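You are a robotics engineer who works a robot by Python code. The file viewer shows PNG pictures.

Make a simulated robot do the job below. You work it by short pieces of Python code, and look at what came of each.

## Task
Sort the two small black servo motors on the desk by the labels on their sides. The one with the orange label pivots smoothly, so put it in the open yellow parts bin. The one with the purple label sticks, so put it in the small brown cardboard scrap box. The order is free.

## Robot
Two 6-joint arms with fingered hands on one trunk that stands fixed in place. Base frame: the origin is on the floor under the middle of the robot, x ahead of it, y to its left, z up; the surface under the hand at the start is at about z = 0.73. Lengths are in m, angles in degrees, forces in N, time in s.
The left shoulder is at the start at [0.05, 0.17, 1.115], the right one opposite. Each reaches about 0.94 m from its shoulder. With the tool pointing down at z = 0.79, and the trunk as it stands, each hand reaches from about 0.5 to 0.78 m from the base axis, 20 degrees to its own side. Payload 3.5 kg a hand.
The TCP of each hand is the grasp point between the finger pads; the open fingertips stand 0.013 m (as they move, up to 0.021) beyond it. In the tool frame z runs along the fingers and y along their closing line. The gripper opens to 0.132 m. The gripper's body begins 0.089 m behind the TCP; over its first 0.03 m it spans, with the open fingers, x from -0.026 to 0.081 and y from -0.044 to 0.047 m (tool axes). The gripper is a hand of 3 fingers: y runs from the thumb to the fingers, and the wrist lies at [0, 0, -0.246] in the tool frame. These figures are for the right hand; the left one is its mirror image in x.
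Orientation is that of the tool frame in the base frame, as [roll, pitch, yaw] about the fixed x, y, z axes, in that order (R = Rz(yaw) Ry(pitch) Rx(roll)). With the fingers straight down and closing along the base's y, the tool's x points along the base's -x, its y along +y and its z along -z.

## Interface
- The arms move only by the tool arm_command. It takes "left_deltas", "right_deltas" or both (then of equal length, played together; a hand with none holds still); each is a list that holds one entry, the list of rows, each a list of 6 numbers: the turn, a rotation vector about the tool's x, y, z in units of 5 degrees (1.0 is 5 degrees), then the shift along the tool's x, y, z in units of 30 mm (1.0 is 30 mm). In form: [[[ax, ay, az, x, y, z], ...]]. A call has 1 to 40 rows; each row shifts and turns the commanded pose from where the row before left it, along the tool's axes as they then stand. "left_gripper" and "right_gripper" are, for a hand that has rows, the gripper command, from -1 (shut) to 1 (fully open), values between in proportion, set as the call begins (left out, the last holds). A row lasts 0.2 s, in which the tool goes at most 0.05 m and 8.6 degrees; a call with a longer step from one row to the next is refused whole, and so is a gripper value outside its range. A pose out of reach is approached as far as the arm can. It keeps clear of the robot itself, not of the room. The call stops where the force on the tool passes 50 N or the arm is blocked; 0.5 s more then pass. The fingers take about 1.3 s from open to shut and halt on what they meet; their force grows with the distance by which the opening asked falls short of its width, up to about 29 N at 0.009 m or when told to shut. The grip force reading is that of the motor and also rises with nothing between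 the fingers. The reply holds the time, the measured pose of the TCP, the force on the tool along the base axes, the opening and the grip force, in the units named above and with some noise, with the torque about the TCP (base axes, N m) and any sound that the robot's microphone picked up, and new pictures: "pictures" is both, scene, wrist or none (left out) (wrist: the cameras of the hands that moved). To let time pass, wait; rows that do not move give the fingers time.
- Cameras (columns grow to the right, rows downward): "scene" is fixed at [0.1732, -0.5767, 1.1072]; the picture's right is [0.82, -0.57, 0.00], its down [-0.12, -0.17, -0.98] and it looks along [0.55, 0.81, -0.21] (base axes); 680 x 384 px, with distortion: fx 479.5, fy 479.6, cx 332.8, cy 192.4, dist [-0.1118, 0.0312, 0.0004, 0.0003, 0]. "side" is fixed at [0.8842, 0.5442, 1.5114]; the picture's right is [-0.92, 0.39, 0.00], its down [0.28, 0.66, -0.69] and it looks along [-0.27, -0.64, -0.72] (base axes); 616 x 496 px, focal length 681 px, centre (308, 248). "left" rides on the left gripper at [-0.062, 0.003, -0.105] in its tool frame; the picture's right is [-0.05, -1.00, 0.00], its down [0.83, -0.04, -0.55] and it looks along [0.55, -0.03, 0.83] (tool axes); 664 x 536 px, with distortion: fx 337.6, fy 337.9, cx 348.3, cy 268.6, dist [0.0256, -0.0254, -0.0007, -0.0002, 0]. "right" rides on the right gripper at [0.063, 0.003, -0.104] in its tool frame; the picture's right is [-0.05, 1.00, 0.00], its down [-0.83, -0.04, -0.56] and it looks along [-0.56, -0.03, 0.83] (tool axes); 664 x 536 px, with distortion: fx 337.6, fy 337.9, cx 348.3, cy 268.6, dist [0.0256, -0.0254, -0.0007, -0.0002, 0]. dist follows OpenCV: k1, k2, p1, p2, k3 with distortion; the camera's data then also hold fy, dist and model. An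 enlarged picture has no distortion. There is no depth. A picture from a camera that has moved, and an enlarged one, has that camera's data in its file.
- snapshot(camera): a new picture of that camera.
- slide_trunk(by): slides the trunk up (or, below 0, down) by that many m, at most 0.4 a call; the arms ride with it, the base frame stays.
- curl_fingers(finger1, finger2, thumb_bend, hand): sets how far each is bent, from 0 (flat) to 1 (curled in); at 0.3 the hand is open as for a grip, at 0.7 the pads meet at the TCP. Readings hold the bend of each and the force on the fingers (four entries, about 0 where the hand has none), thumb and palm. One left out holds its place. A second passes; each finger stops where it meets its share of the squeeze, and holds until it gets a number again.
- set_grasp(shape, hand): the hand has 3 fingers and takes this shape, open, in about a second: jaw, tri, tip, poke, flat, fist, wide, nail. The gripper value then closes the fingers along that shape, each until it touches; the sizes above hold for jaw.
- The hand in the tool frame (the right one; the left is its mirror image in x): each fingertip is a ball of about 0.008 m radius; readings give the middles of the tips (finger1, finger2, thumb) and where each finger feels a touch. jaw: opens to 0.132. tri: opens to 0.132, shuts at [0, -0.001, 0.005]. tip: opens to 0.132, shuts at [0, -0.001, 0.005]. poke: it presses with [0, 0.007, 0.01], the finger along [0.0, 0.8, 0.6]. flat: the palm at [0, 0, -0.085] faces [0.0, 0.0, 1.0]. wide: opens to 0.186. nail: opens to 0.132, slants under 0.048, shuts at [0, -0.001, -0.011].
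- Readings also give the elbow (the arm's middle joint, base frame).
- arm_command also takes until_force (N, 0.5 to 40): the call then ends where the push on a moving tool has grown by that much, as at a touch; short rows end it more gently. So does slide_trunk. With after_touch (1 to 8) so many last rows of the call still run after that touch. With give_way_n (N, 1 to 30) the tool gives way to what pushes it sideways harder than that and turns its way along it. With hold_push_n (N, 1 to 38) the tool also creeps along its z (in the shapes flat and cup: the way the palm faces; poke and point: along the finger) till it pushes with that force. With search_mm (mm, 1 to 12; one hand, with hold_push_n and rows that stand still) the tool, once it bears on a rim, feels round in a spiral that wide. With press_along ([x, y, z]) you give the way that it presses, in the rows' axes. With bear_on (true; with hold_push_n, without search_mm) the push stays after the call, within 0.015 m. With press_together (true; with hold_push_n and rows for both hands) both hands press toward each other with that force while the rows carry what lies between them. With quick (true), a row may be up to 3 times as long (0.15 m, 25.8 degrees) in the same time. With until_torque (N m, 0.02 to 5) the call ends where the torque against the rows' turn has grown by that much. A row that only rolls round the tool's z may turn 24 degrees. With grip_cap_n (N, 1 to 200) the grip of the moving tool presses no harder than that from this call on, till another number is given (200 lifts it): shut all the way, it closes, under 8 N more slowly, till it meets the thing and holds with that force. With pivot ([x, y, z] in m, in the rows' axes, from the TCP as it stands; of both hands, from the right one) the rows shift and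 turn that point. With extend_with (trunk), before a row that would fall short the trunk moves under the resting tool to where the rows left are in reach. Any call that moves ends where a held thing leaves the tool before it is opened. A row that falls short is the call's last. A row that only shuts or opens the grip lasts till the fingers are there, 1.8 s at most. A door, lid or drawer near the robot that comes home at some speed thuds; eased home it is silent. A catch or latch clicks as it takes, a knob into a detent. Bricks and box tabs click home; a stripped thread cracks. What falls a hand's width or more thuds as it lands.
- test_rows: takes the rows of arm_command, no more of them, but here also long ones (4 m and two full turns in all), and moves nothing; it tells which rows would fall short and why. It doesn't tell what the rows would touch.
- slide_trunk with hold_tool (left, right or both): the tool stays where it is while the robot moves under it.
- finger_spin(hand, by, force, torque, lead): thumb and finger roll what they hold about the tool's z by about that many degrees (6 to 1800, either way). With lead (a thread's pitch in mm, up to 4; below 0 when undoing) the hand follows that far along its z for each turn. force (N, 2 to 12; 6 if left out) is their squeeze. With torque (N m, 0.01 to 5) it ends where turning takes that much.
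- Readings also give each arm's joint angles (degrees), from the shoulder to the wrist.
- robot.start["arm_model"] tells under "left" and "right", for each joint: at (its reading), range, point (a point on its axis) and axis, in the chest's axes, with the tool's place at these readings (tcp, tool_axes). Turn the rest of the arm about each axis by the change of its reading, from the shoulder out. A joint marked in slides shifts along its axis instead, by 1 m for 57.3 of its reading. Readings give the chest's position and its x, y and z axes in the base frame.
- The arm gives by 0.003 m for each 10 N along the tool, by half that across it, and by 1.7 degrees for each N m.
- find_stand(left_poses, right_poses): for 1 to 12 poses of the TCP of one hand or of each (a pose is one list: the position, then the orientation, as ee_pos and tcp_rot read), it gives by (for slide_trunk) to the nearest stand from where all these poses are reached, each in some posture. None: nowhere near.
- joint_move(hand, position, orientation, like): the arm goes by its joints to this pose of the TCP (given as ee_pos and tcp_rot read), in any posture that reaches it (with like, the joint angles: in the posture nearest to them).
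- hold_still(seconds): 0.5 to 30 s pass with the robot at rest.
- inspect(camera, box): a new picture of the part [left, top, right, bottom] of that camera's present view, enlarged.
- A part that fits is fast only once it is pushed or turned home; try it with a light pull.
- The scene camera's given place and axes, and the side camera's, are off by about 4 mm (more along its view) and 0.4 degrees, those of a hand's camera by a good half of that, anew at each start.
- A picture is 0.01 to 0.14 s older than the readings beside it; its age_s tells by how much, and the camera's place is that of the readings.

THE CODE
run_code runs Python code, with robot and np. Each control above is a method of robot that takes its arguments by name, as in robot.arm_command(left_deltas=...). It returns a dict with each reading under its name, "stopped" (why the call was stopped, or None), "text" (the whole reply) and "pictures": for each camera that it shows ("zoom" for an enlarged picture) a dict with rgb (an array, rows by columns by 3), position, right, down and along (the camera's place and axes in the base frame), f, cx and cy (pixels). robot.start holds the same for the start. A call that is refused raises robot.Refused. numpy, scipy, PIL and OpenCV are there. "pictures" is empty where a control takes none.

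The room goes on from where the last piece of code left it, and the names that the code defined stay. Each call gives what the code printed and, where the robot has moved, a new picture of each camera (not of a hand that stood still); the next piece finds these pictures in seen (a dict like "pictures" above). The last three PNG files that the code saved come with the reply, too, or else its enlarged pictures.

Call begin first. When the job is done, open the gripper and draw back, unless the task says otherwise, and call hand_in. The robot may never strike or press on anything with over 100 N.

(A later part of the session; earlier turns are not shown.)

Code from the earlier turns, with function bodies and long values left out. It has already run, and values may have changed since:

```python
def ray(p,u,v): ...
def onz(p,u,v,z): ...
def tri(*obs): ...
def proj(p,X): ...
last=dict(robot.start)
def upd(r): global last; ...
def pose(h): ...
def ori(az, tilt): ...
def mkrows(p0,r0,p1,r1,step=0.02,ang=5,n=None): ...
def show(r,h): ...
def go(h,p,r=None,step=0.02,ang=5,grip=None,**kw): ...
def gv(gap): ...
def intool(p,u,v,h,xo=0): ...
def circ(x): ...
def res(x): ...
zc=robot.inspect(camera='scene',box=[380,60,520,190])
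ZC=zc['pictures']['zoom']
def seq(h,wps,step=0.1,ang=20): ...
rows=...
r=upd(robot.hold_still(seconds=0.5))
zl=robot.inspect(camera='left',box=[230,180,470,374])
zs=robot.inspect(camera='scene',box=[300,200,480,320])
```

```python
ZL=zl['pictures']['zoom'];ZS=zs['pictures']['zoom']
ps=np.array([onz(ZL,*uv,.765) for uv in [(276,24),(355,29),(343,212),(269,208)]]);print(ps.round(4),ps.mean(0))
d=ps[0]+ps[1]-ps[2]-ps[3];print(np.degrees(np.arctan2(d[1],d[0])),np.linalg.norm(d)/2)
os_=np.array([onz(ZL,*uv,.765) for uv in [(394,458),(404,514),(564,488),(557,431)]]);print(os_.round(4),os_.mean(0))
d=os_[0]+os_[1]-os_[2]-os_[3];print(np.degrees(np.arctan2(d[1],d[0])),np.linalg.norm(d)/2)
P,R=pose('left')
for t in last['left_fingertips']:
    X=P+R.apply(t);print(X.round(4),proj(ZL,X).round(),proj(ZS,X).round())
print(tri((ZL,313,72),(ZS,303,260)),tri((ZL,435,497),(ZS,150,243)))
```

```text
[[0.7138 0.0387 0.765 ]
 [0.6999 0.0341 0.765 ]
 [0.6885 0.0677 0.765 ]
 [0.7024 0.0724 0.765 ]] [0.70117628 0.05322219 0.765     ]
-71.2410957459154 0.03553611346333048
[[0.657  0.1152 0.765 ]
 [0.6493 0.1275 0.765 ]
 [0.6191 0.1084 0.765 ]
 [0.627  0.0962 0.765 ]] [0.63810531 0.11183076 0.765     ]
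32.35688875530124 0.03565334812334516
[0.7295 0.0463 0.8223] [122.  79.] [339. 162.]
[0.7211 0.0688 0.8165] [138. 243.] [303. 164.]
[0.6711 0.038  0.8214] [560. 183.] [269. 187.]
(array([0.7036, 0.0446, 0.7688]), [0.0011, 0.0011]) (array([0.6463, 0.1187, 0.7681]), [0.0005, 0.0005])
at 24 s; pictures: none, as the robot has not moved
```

```python
r=go('left',[0.6985,0.052,0.79],ori(-71,15),step=0.008,until_force=4,grip=gv(0.036))
r=go('left',[0.6985,0.052,0.7605],ori(-71,15),step=0.005,until_force=3)
r=upd(robot.hold_still(seconds=0.5));show(r,'left')
zl=robot.inspect(camera='left',box=[200,130,500,374])
zs=robot.inspect(camera='scene',box=[320,230,440,320])
zd=robot.inspect(camera='side',box=[220,300,380,430])
```

```text
t 25.8 stopped None ee_pos=[0.6984, 0.0535, 0.7903] tcp_rot=[-179.5, 15.0, 109.3] contact_force=[0.2, 0.6, 1.0] finger_gap=0.0356 gripper_force=0.0 finger forces=[0.0, 0.1, 0.0, 0.0, 0.0, 0.0] joint angles=[-5.0, 90.5, 0.0, 12.1, 14.0, -84.7, 23.6]
t 27.4 stopped None ee_pos=[0.7007, 0.0506, 0.76] tcp_rot=[179.8, 15.3, 109.1] contact_force=[0.1, 0.2, -0.2] finger_gap=0.0356 gripper_force=0.1 finger forces=[0.0, 0.0, 0.1, 0.0, 0.1, 0.1] joint angles=[-5.3, 87.7, 0.0, 12.0, 13.9, -81.4, 23.1]
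t 27.9 stopped None ee_pos=[0.7007, 0.0506, 0.7603] tcp_rot=[179.8, 15.3, 109.1] contact_force=[-0.6, -0.5, -1.0] finger_gap=0.0356 gripper_force=0.1 finger forces=[0.0, 0.0, 0.0, 0.0, 0.0, 0.0] joint angles=[-5.3, 87.8, 0.0, 12.0, 13.9, -81.4, 23.1]
at 28 s; pictures: scene, left, side, 036_zoom.png, 037_zoom.png, 038_zoom.png
```

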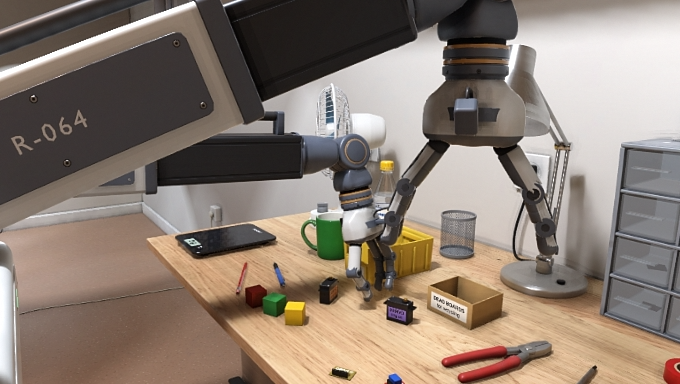

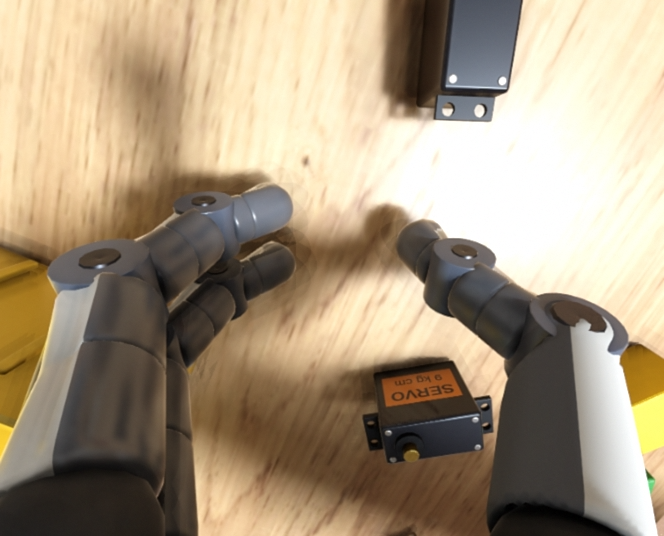

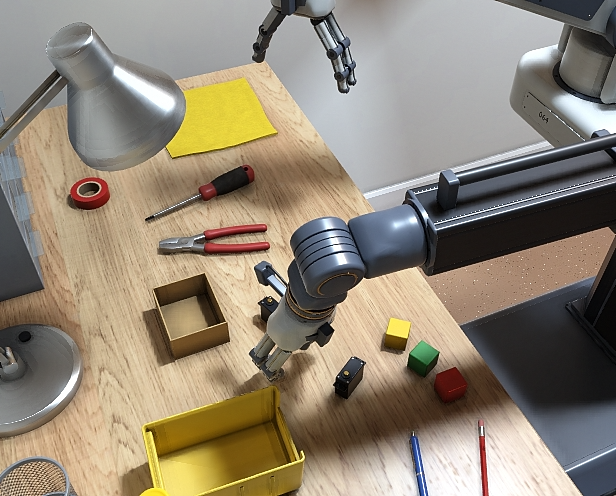

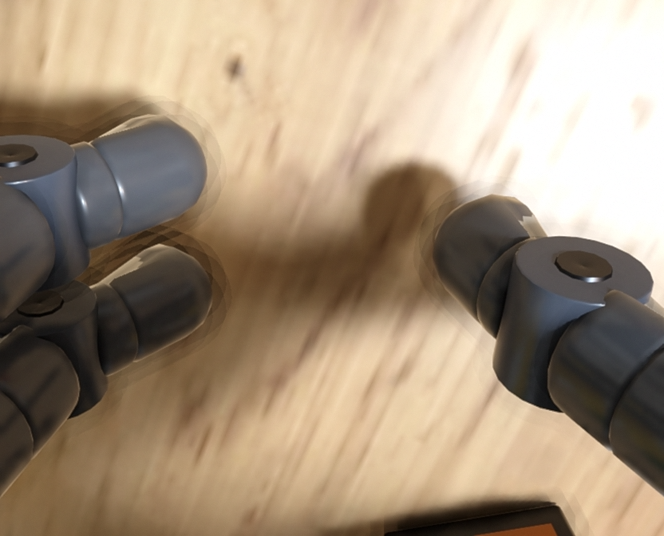

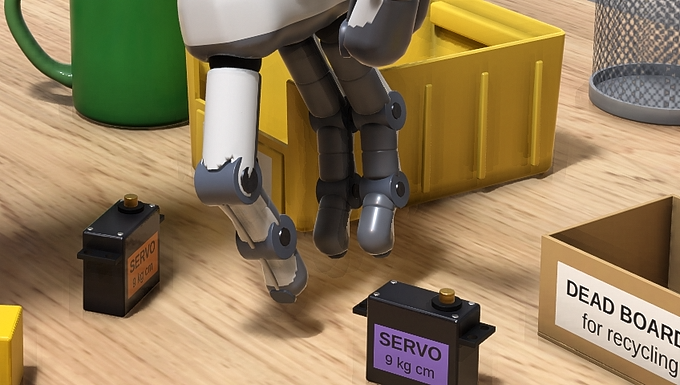

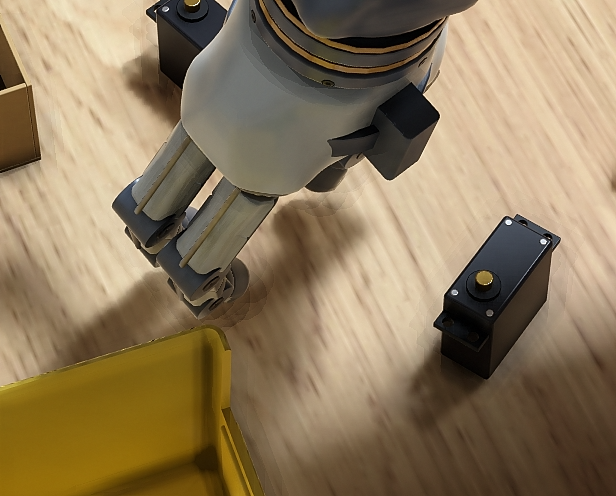

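```python
print(r['text'])
L=seen['left']
print([onz(L,*uv,.765).round(4) for uv in [(453,78),(502,81)]])
r=go('left',[0.7005,0.0506,0.825],ori(-71,15),step=0.012)
r=upd(robot.hold_still(seconds=2));show(r,'left')
zl=robot.inspect(camera='left',box=[300,0,520,178])
zs=robot.inspect(camera='scene',box=[350,260,470,340])
```

```text
t: 27.9
left_ee_pos: [0.7007, 0.0506, 0.7603]
left_tcp_rot: [179.8, 15.3, 109.1]
left_contact_force: [-0.6, -0.5, -1.0]
left_mean force: [0.02, -0.53, -0.41]
left_torque: [0.02, -0.01, 0.0]
left_finger_gap: 0.0356
left_gripper_force: 0.1
left_shape: jaw
left_bend: [0.59, 0.59, 0.59]
left_finger forces: [0.0, 0.0, 0.0, 0.0, 0.0, 0.0]
left_fingertips: [[-0.0121, 0.0254, 0.0052], [0.0125, 0.0259, 0.0052], [-0.0005, -0.0268, 0.0042]]
left_joint angles: [-5.3, 87.8, 0.0, 12.0, 13.9, -81.4, 23.1]
left_elbow: [0.578, 0.122, 1.0021]
right_ee_pos: [0.5402, -0.2788, 0.9678]
right_tcp_rot: [180.0, -0.1, -142.1]
right_contact_force: [-0.5, 0.1, -0.2]
right_mean force: [-0.08, -0.21, 0.11]
right_torque: [-0.01, -0.02, 0.04]
right_finger_gap: 0.132
right_gripper_force: 0.1
right_shape: jaw
right_bend: [0.3, 0.3, 0.3]
right_finger forces: [0.0, 0.1, 0.0, 0.1, 0.1, 0.0]
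right_fingertips: [[0.0116, 0.0732, 0.0052], [-0.0118, 0.0748, 0.0053], [-0.0005, -0.0751, 0.0039]]
right_joint angles: [12.6, 111.0, 0.0, 6.7, 0.0, -111.0, -140.6]
right_elbow: [0.4487, -0.259, 1.1816]
trunk travel left (down, up): [-0.51, 0.2]
chest position: [0.0019, 0.0002, 1.0228]
chest axes: [[1.0, 0.0, -0.0011], [0.0, 1.0, 0.0002], [0.0011, -0.0002, 1.0]]
[array([ 0.691, -0.011,  0.765]), array([ 0.6771, -0.0157,  0.765 ])]
t 29.7 stopped None ee_pos=[0.6993, 0.0516, 0.8238] tcp_rot=[-180.0, 14.7, 108.6] contact_force=[-0.1, -0.3, 0.7] finger_gap=0.0356 gripper_force=0.1 finger forces=[0.0, 0.1, 0.0, 0.0, 0.1, 0.0] joint angles=[-5.3, 93.6, 0.0, 12.2, 13.5, -87.6, 24.2]
t 31.7 stopped None ee_pos=[0.6993, 0.0516, 0.8236] tcp_rot=[-180.0, 14.7, 108.6] contact_force=[-0.3, 0.2, -0.3] finger_gap=0.0356 gripper_force=0.0 finger forces=[0.1, 0.1, 0.0, 0.0, 0.0, 0.0] joint angles=[-5.3, 93.6, 0.0, 12.2, 13.5, -87.6, 24.2]
at 32 s; pictures: scene, left, side, 042_zoom.png, 043_zoom.png
```

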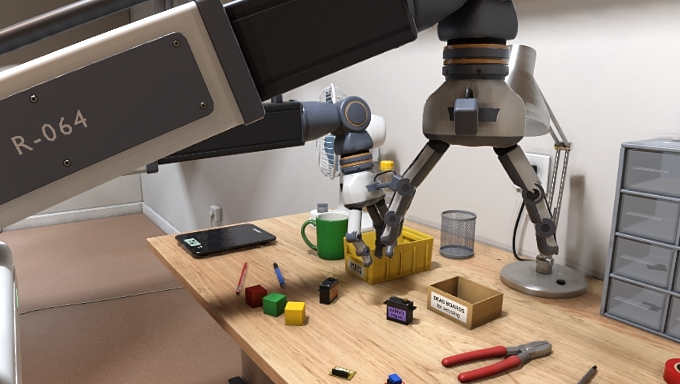

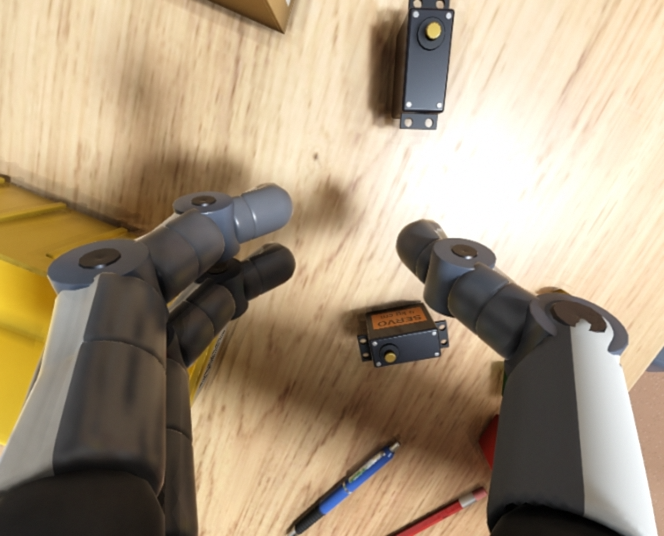

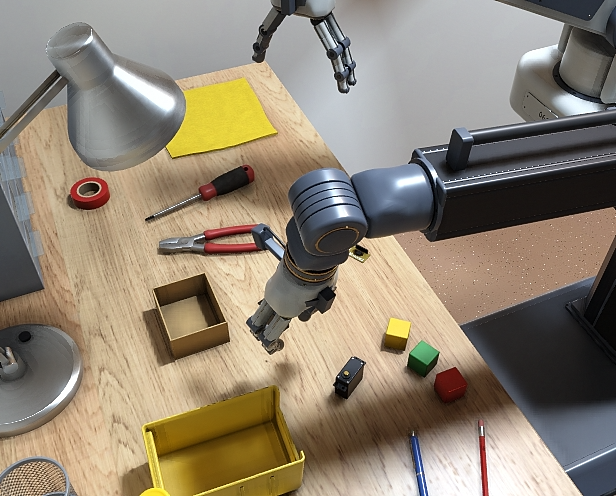

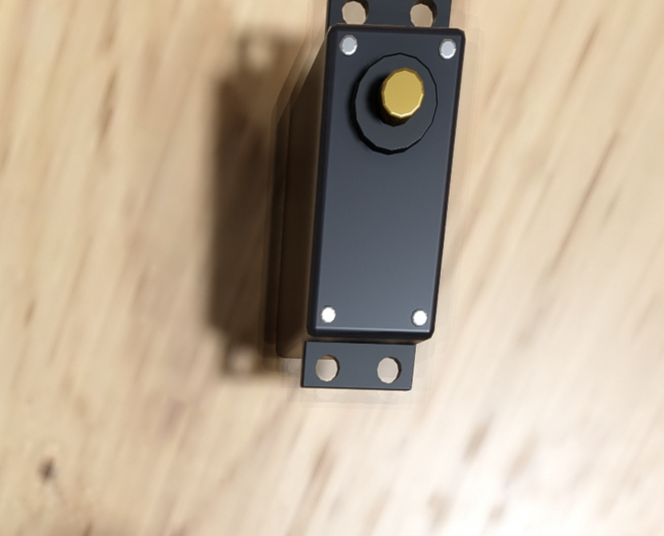

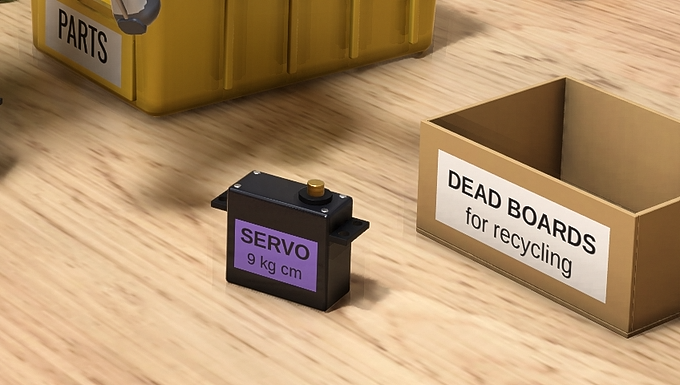

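```python
ZL=zl['pictures']['zoom'];ZS=zs['pictures']['zoom']
ps=np.array([onz(ZL,*uv,.765) for uv in [(349,45),(448,48),(420,317),(328,314)]]);print(ps.round(4),ps.mean(0))
d=ps[0]+ps[1]-ps[2]-ps[3];print(np.degrees(np.arctan2(d[1],d[0])),np.linalg.norm(d)/2)
for a,b in [((349,45),(343,196)),((448,48),(324,210)),((420,317),(237,186)),((328,314),(256,173))]:
    print(tri((ZL,*a),(ZS,*b)),onz(ZS,*b,.765).round(4))
print(onz(ZS,421,121,.7725),onz(ZS,636,215,.7725),onz(ZS,565,77,.7725))
```

```text
[[ 0.705  -0.0429  0.765 ]
 [ 0.6914 -0.0479  0.765 ]
 [ 0.6792 -0.0145  0.765 ]
 [ 0.6929 -0.0096  0.765 ]] [ 0.69211614 -0.02873124  0.765     ]
-70.06750034361811 0.03549359374621684
(array([ 0.7033, -0.0416,  0.7644]), [0.0022, 0.0022]) [ 0.7    -0.0418  0.765 ]
(array([ 0.6896, -0.0465,  0.7645]), [0.0023, 0.0023]) [ 0.6865 -0.0463  0.765 ]
(array([ 0.6776, -0.0135,  0.7638]), [0.0019, 0.0019]) [ 0.6744 -0.0141  0.765 ]
(array([ 0.6912, -0.0085,  0.7636]), [0.002, 0.002]) [ 0.6875 -0.0096  0.765 ]
[ 0.75851105 -0.02211651  0.7725    ] [ 0.76033091 -0.121176    0.7725    ] [ 0.83732646 -0.02320216  0.7725    ]
at 32 s; pictures: none, as the robot has not moved
```

```python
PT=np.array([0.689,-0.0295])
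r=go('left',[*PT,0.825],ori(-70,22),step=0.015)
r=go('left',[*PT,0.787],ori(-70,22),step=0.008,until_force=3)
r=upd(robot.hold_still(seconds=0.5));show(r,'left')
zl=robot.inspect(camera='left',box=[220,130,480,340])
zs=robot.inspect(camera='scene',box=[350,250,470,335])
```

```text
t 33.3 stopped None ee_pos=[0.6891, -0.0295, 0.8275] tcp_rot=[-179.8, 21.8, 110.4] contact_force=[-0.3, 0.0, -0.3] finger_gap=0.0356 gripper_force=0.1 finger forces=[0.1, 0.1, 0.0, 0.0, 0.0, 0.1] joint angles=[-10.5, 93.0, 0.0, 11.3, 19.0, -81.9, 29.9]
t 35.5 stopped None ee_pos=[0.6907, -0.0311, 0.7845] tcp_rot=[-179.9, 22.4, 109.6] contact_force=[-0.6, 0.0, 0.3] finger_gap=0.0356 gripper_force=0.0 finger forces=[0.0, 0.1, 0.1, 0.1, 0.0, 0.0] joint angles=[-10.4, 89.1, 0.0, 11.3, 19.6, -78.2, 27.9]
t 36.0 stopped None ee_pos=[0.6906, -0.0311, 0.7846] tcp_rot=[-179.9, 22.4, 109.6] contact_force=[0.7, -0.3, 0.2] finger_gap=0.0356 gripper_force=0.1 finger forces=[0.0, 0.1, 0.0, 0.0, 0.0, 0.0] joint angles=[-10.4, 89.1, 0.0, 11.3, 19.6, -78.2, 27.9]
at 36 s; pictures: scene, left, side, 048_zoom.png, 049_zoom.png
```

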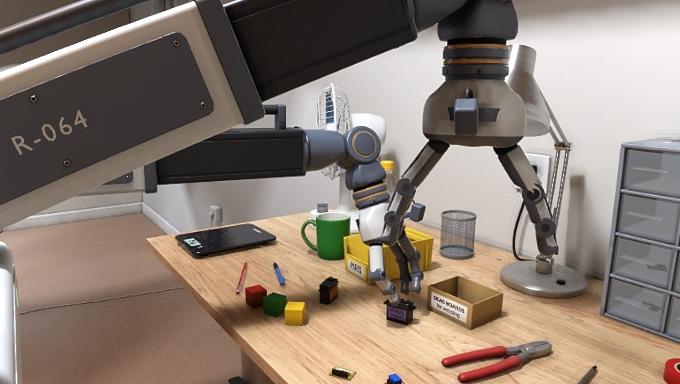

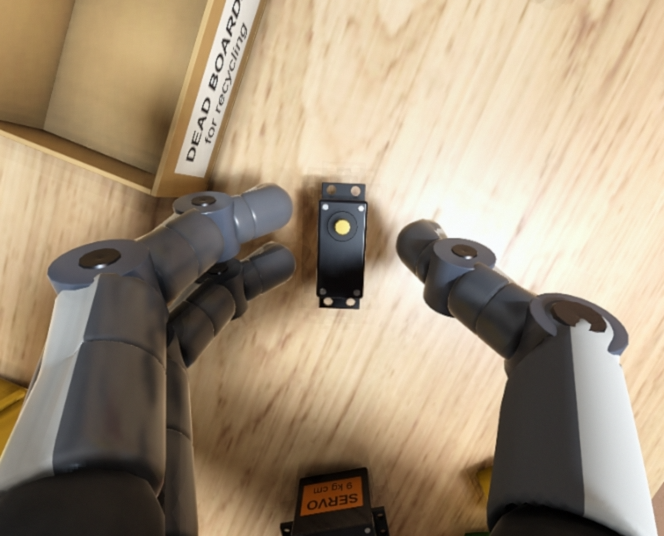

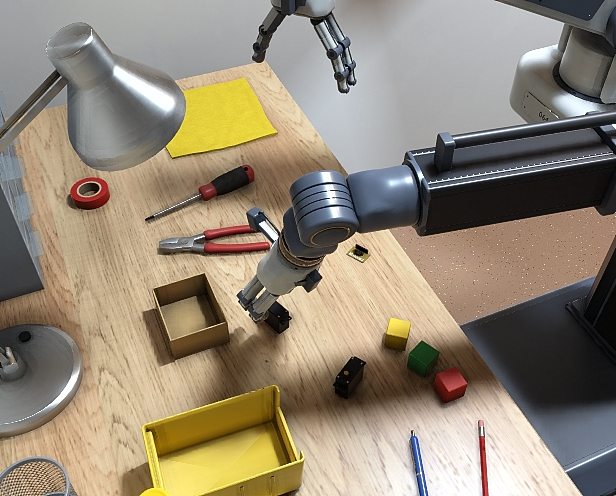

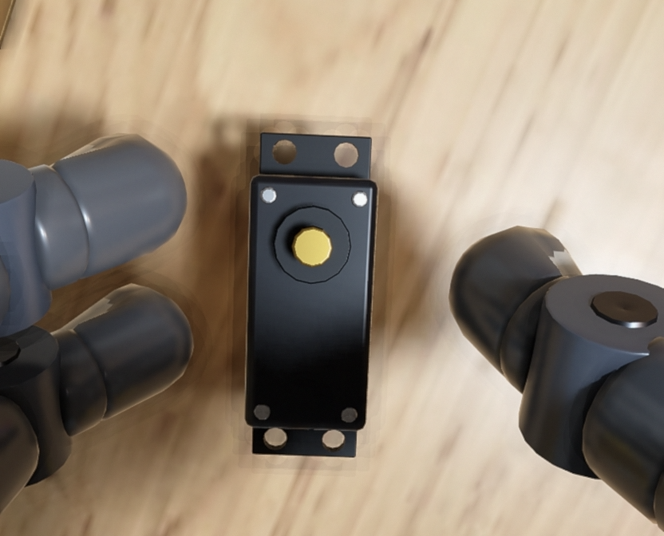

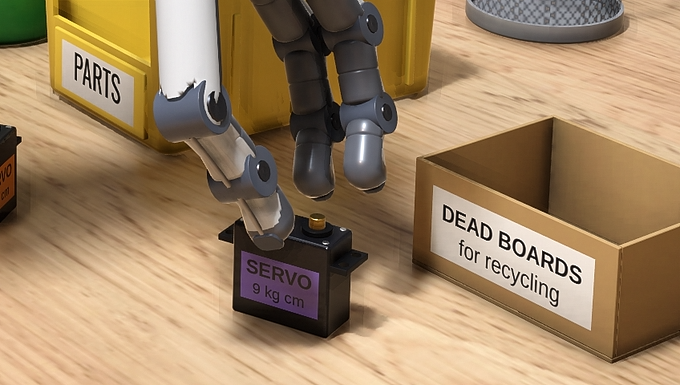

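```python
ZL=zl['pictures']['zoom']
ps=np.array([onz(ZL,*uv,.765) for uv in [(268,195),(360,199),(349,414),(261,411)]]);print(ps.mean(0))
r=go('left',[0.6892,-0.0292,0.7600],ori(-70,22),step=0.004,until_force=3)
r=upd(robot.hold_still(seconds=0.5));show(r,'left')
zl=robot.inspect(camera='left',box=[220,130,480,340])
zs=robot.inspect(camera='scene',box=[350,250,470,335])
```

```text
[ 0.69113247 -0.02621355  0.765     ]
t 37.8 stopped None ee_pos=[0.6877, -0.0278, 0.7615] tcp_rot=[179.7, 22.0, 110.0] contact_force=[-0.2, 0.7, -0.3] finger_gap=0.0353 gripper_force=0.1 finger forces=[0.0, 0.1, 0.0, 0.0, 0.1, 0.0] joint angles=[-10.4, 86.9, 0.0, 11.2, 19.3, -75.8, 27.6]
t 38.4 stopped None ee_pos=[0.6876, -0.0278, 0.7616] tcp_rot=[179.7, 22.0, 110.0] contact_force=[0.1, 0.0, -0.2] finger_gap=0.0353 gripper_force=0.0 finger forces=[0.0, 0.0, 0.1, 0.0, 0.1, 0.0] joint angles=[-10.5, 86.9, 0.0, 11.2, 19.2, -75.8, 27.6]
at 38 s; pictures: scene, left, side, 053_zoom.png, 054_zoom.png
```

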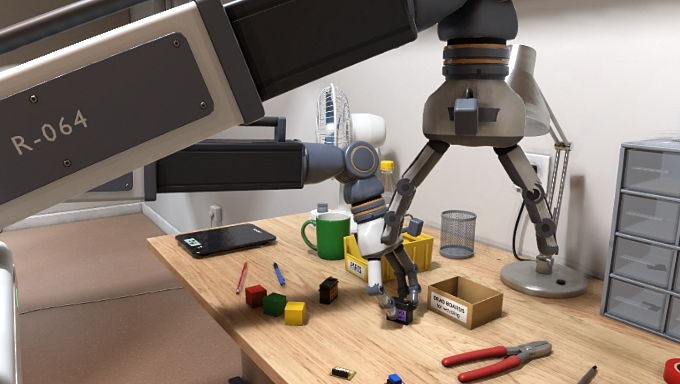

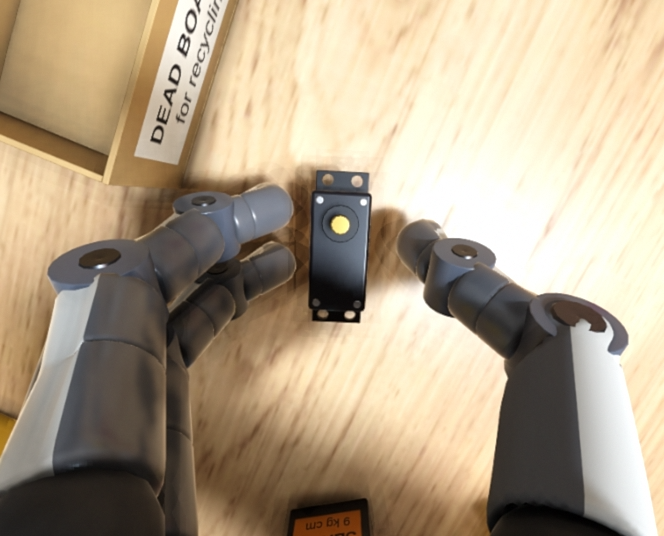

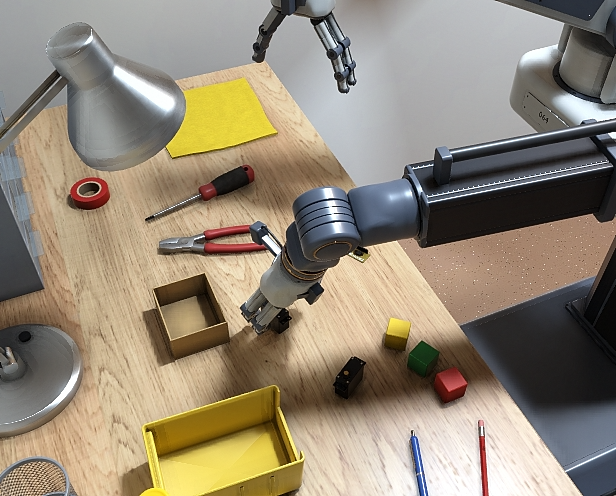

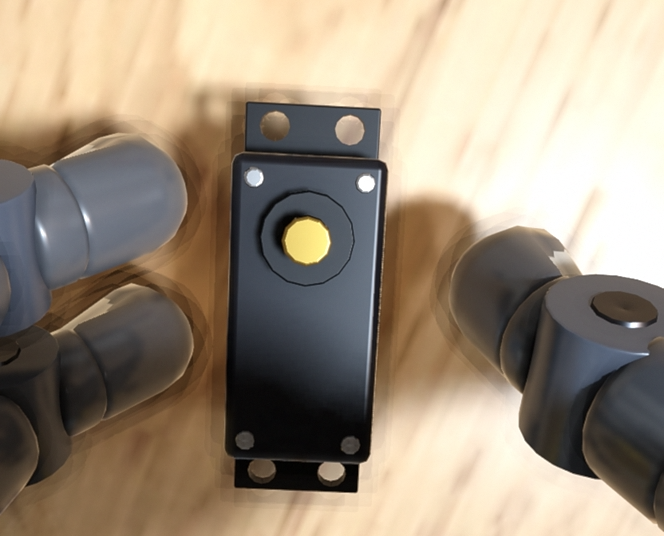

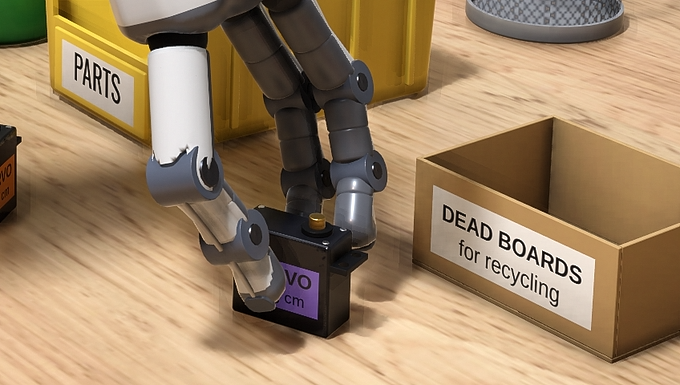

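```python
def rel(h,d,**kw):
    p,R=pose(h);return go(h,p+np.array(d),R,**kw)
r=rel('left',[0.0002,0.0027,-0.002],step=0.002)
r=upd(robot.arm_command(left_deltas=[[[0]*6]*6],left_gripper=-1,grip_cap_n=10));show(r,'left');print(r['left_fingertips'])
Pg,Rg=pose('left')
zl=robot.inspect(camera='left',box=[220,130,480,340])
r=rel('left',[0,0,0.02],step=0.005)
zl2=robot.inspect(camera='left',box=[220,130,480,340])
zs=robot.inspect(camera='scene',box=[350,250,470,335])
```

```text
t 39.0 stopped None ee_pos=[0.6887, -0.0262, 0.7595] tcp_rot=[179.7, 22.0, 110.0] contact_force=[-0.1, -0.1, 0.0] finger_gap=0.0353 gripper_force=0.0 finger forces=[0.1, 0.0, 0.0, 0.0, 0.0, 0.0] joint angles=[-10.2, 86.7, 0.0, 11.2, 19.3, -75.6, 27.3]
t 41.0 stopped None ee_pos=[0.6887, -0.0263, 0.7593] tcp_rot=[179.7, 22.0, 110.0] contact_force=[0.2, 0.1, 0.2] finger_gap=0.0157 gripper_force=9.7 finger forces=[4.5, 4.5, 0.0, 0.0, 9.0, 0.0] joint angles=[-10.2, 86.7, 0.0, 11.2, 19.3, -75.6, 27.3]
left_touch [[-0.0116, 0.0109, 0.0052], [0.012, 0.0111, 0.0049], [0.0, -0.0089, 0.0039]]
[[-0.012, 0.0167, 0.005], [0.0118, 0.0173, 0.005], [-0.0003, -0.0165, 0.0034]]
t 42.3 stopped None ee_pos=[0.6887, -0.0256, 0.7804] tcp_rot=[179.7, 22.0, 110.0] contact_force=[-0.4, -0.1, -0.4] finger_gap=0.0157 gripper_force=9.1 finger forces=[4.5, 4.5, 0.1, 0.0, 8.9, 0.0] joint angles=[-10.2, 88.6, 0.0, 11.1, 19.1, -77.4, 27.9]
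left_touch [[-0.0121, 0.0111, 0.0048], [0.0117, 0.0109, 0.0049], [-0.0003, -0.0092, 0.0042]]
at 42 s; pictures: scene, left, side, 058_zoom.png, 060_zoom.png, 061_zoom.png
```

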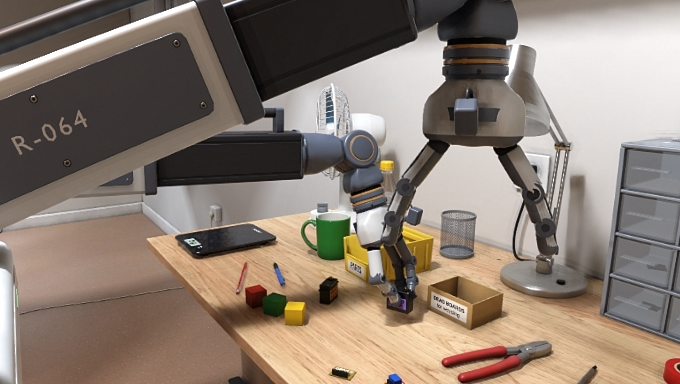

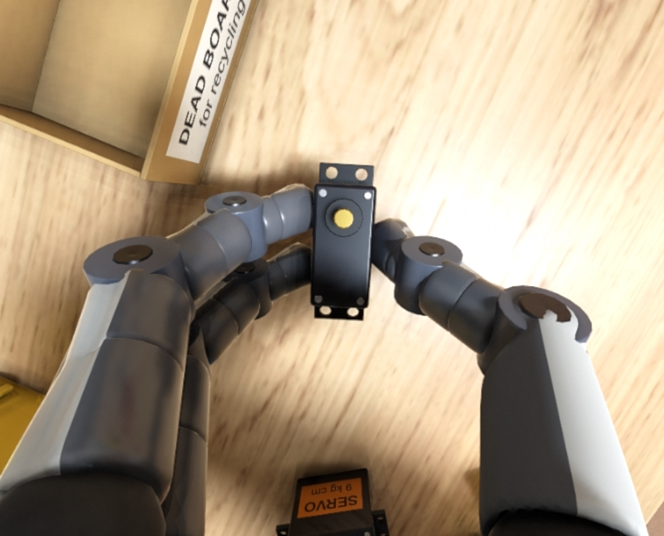

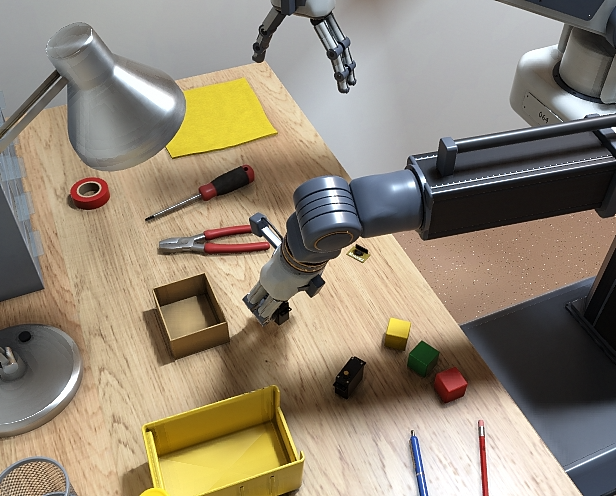

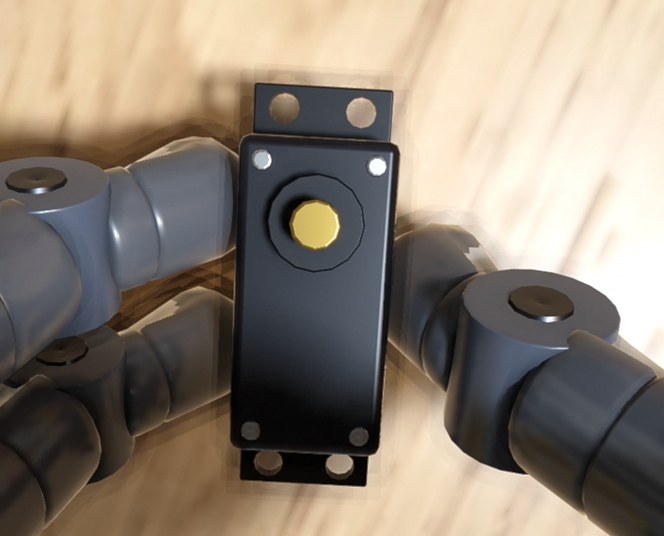

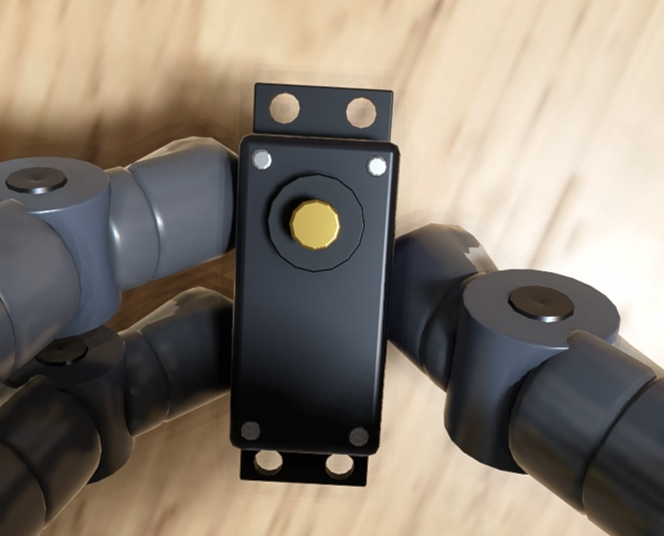

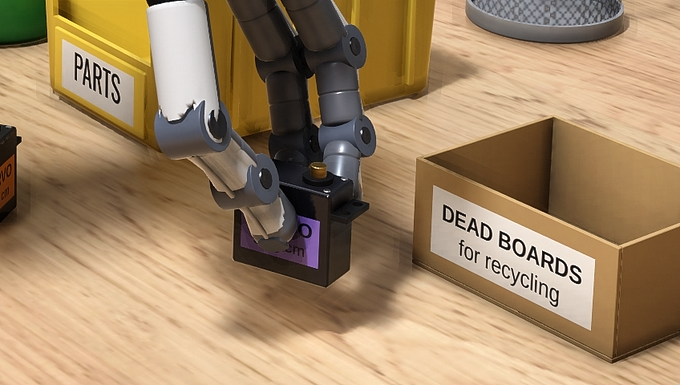

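```python
r=rel('left',[0,0,0.042],step=0.012)
r=go('left',[0.76,-0.074,0.822],ori(0,27),step=0.012,ang=4)
r=upd(robot.hold_still(seconds=0.5));show(r,'left')
zd=robot.inspect(camera='side',box=[60,60,400,370])
zr=robot.snapshot(camera='right')
```

```text
t 43.6 stopped None ee_pos=[0.6891, -0.0255, 0.8218] tcp_rot=[179.7, 22.0, 110.0] contact_force=[-0.4, 0.2, 0.2] finger_gap=0.0157 gripper_force=10.4 finger forces=[4.5, 4.5, 0.0, 0.0, 9.0, 0.0] joint angles=[-10.2, 92.5, 0.0, 11.2, 18.9, -81.2, 29.2]
left_touch [[-0.0115, 0.0111, 0.005], [0.0121, 0.0106, 0.0059], [-0.0001, -0.0084, 0.0041]]
t 47.6 stopped None ee_pos=[0.7591, -0.074, 0.8207] tcp_rot=[179.9, 26.9, -179.7] contact_force=[0.3, -1.0, -0.1] finger_gap=0.0157 gripper_force=10.1 finger forces=[4.6, 4.4, 0.0, 0.1, 9.0, 0.1] joint angles=[-22.2, 91.6, 0.0, 12.9, -10.9, -66.8, 114.5]
left_touch [[-0.012, 0.0105, 0.0052], [0.0117, 0.0114, 0.0056], [0.0002, -0.0095, 0.0037]]
t 48.1 stopped None ee_pos=[0.7592, -0.074, 0.8208] tcp_rot=[179.9, 27.0, -179.9] contact_force=[-0.3, -0.1, -0.4] finger_gap=0.0157 gripper_force=10.1 finger forces=[4.5, 4.5, 0.0, 0.1, 9.1, 0.1] joint angles=[-22.2, 91.6, 0.0, 12.9, -10.8, -66.8, 114.4]
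left_touch [[-0.0116, 0.0105, 0.0054], [0.0112, 0.0109, 0.0046], [-0.0001, -0.0096, 0.005]]
at 48 s; pictures: scene, left, side, 066_zoom.png
```

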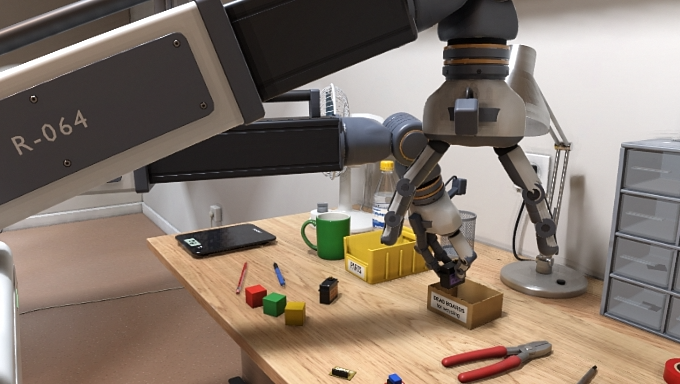

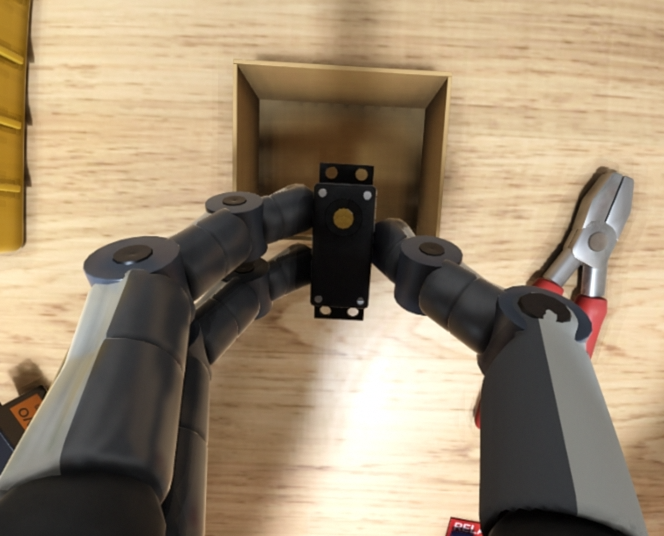

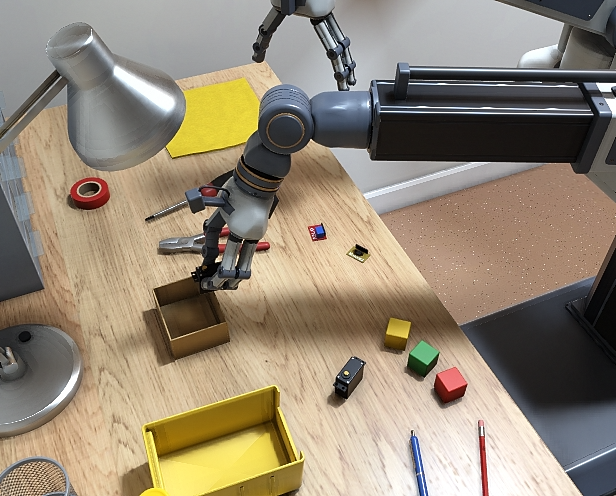

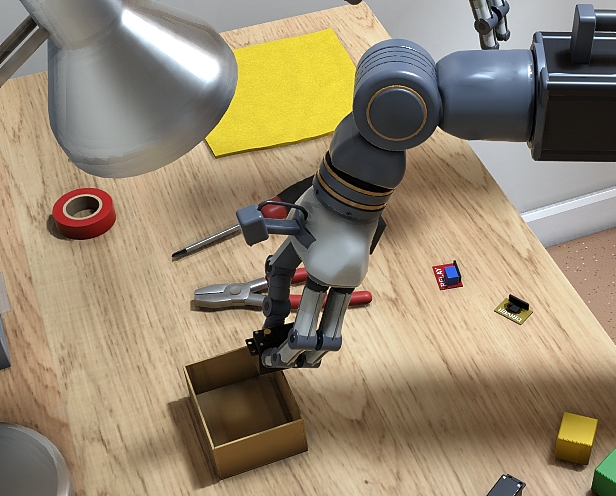

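```python
L=seen['left'];print(onz(L,234,61,.7725),onz(L,452,74,.7725))
r=go('left',[0.797,-0.0755,0.818],ori(0,25),step=0.008)
r=go('left',[0.797,-0.0755,0.792],ori(0,25),step=0.005,until_force=2)
r=upd(robot.hold_still(seconds=0.5));show(r,'left')
zd=robot.inspect(camera='side',box=[130,240,270,370])
zs=robot.inspect(camera='scene',box=[400,240,540,340])
zr=robot.inspect(camera='right',box=[290,300,450,440])
```

```text
[ 0.84344375 -0.01668532  0.7725    ] [ 0.84376676 -0.11949699  0.7725    ]
t 49.4 stopped None ee_pos=[0.7978, -0.0751, 0.8177] tcp_rot=[179.9, 25.0, -179.8] contact_force=[-0.6, 0.2, -0.5] finger_gap=0.0157 gripper_force=10.1 finger forces=[4.4, 4.5, 0.0, 0.1, 9.0, 0.0] joint angles=[-20.9, 91.6, 0.0, 15.3, -9.4, -68.2, 112.7]
left_touch [[-0.0119, 0.0112, 0.0051], [0.0119, 0.0101, 0.0053], [0.0005, -0.0088, 0.0044]]
t 51.1 stopped None ee_pos=[0.797, -0.0764, 0.7927] tcp_rot=[180.0, 25.1, 179.6] contact_force=[-0.5, 0.1, -0.5] finger_gap=0.0157 gripper_force=10.1 finger forces=[4.6, 4.6, 0.0, 0.0, 9.0, 0.1] joint angles=[-20.9, 89.5, 0.0, 15.3, -9.4, -66.1, 112.6]
left_touch [[-0.0117, 0.0101, 0.0051], [0.0118, 0.011, 0.005], [0.0002, -0.009, 0.0037]]
t 51.6 stopped None ee_pos=[0.7972, -0.0761, 0.7928] tcp_rot=[-180.0, 25.1, 179.7] contact_force=[-0.1, 0.2, -0.4] finger_gap=0.0157 gripper_force=10.0 finger forces=[4.4, 4.5, 0.1, 0.1, 8.9, 0.0] joint angles=[-20.9, 89.5, 0.0, 15.3, -9.4, -66.1, 112.6]
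left_touch [[-0.012, 0.0113, 0.0049], [0.0115, 0.0104, 0.0052], [-0.0003, -0.0086, 0.0038]]
at 52 s; pictures: scene, left, side, 072_zoom.png, 073_zoom.png, 074_zoom.png
```

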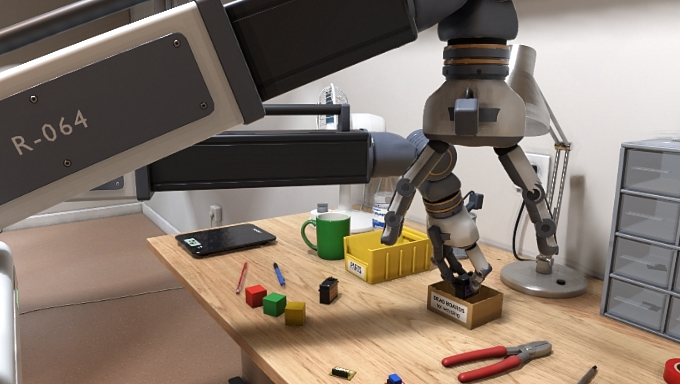

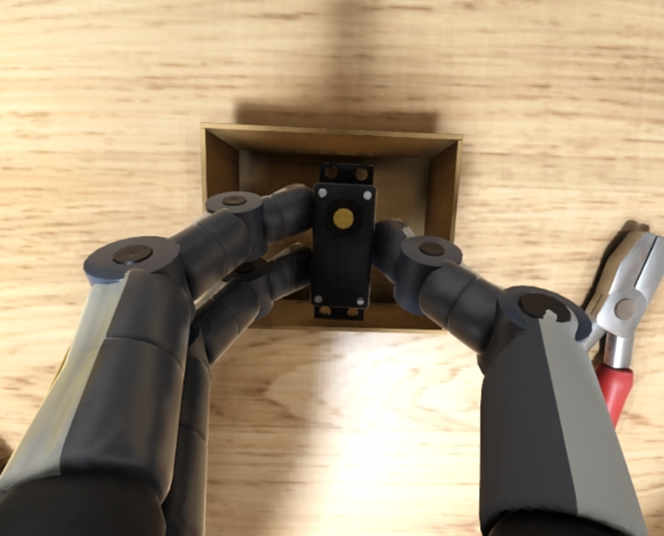

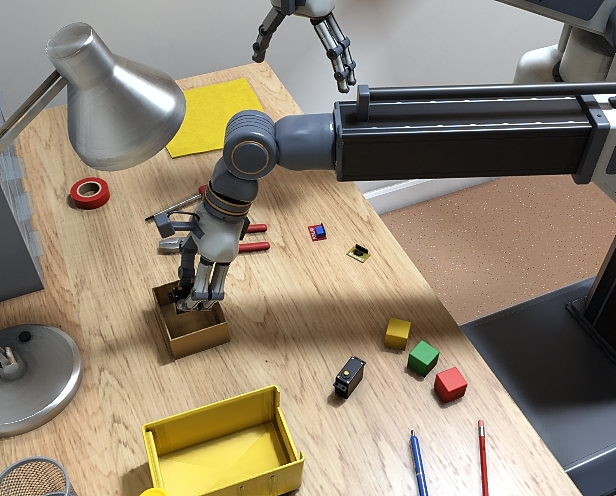

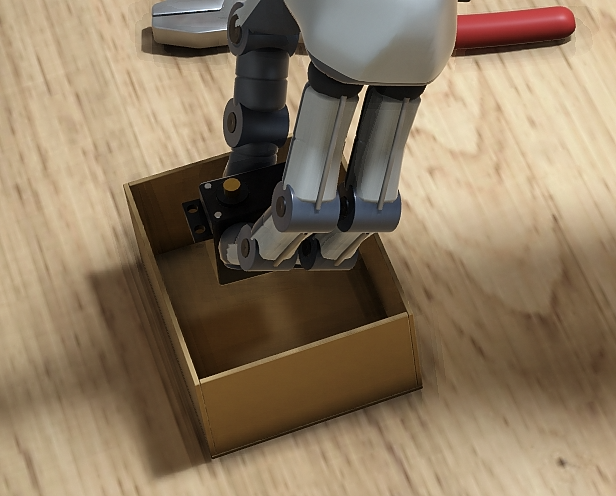

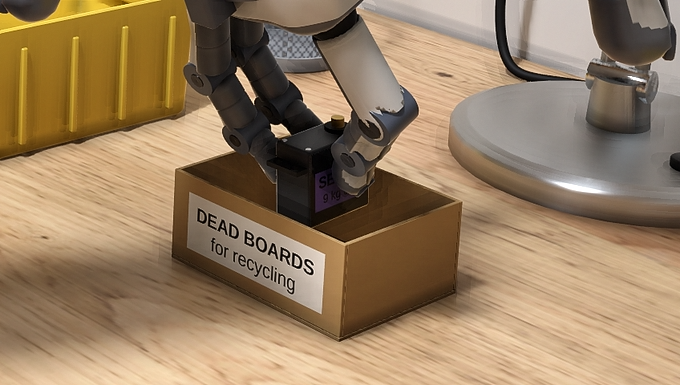

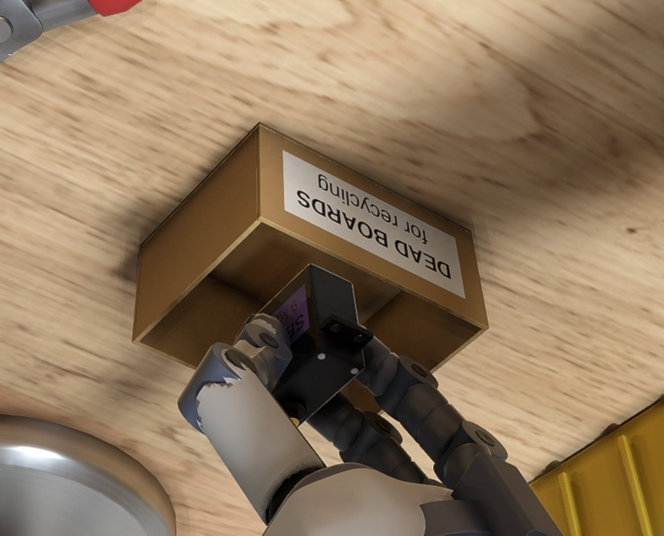

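```python
L=seen['left'];print(onz(L,201,123,.7725),onz(L,463,135,.7725),onz(L,350,331,.7725))
r=rel('left',[0.001,0.0005,-0.023],step=0.003,until_force=2)
r=upd(robot.hold_still(seconds=0.5));show(r,'left')
zd=robot.inspect(camera='side',box=[130,240,270,370])
zs=robot.inspect(camera='scene',box=[400,240,540,340])
zr=robot.inspect(camera='right',box=[290,300,450,440])
```

```text
[ 0.84367118 -0.01692921  0.7725    ] [ 0.84402309 -0.12032935  0.7725    ] [ 0.76107233 -0.07865129  0.7725    ]
t 53.7 stopped None ee_pos=[0.7971, -0.075, 0.769] tcp_rot=[-180.0, 25.1, 179.7] contact_force=[0.4, -0.5, -1.3] finger_gap=0.0149 gripper_force=9.9 finger forces=[4.2, 4.2, 0.0, 0.0, 8.4, 0.0] joint angles=[-20.8, 87.5, 0.0, 15.4, -9.5, -64.1, 112.8]
left_touch [[-0.012, 0.0104, 0.0055], [0.0117, 0.0095, 0.0051], [-0.0005, -0.0098, 0.0036]]
t 54.2 stopped None ee_pos=[0.7971, -0.0749, 0.7691] tcp_rot=[-180.0, 25.1, 179.7] contact_force=[0.8, -0.4, -1.0] finger_gap=0.0149 gripper_force=10.0 finger forces=[4.2, 4.1, 0.0, 0.0, 8.4, 0.0] joint angles=[-20.8, 87.5, 0.0, 15.4, -9.4, -64.2, 112.8]
left_touch [[-0.0125, 0.01, 0.005], [0.012, 0.01, 0.005], [0.0002, -0.0094, 0.004]]
at 54 s; pictures: scene, left, side, 078_zoom.png, 079_zoom.png, 080_zoom.png
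```

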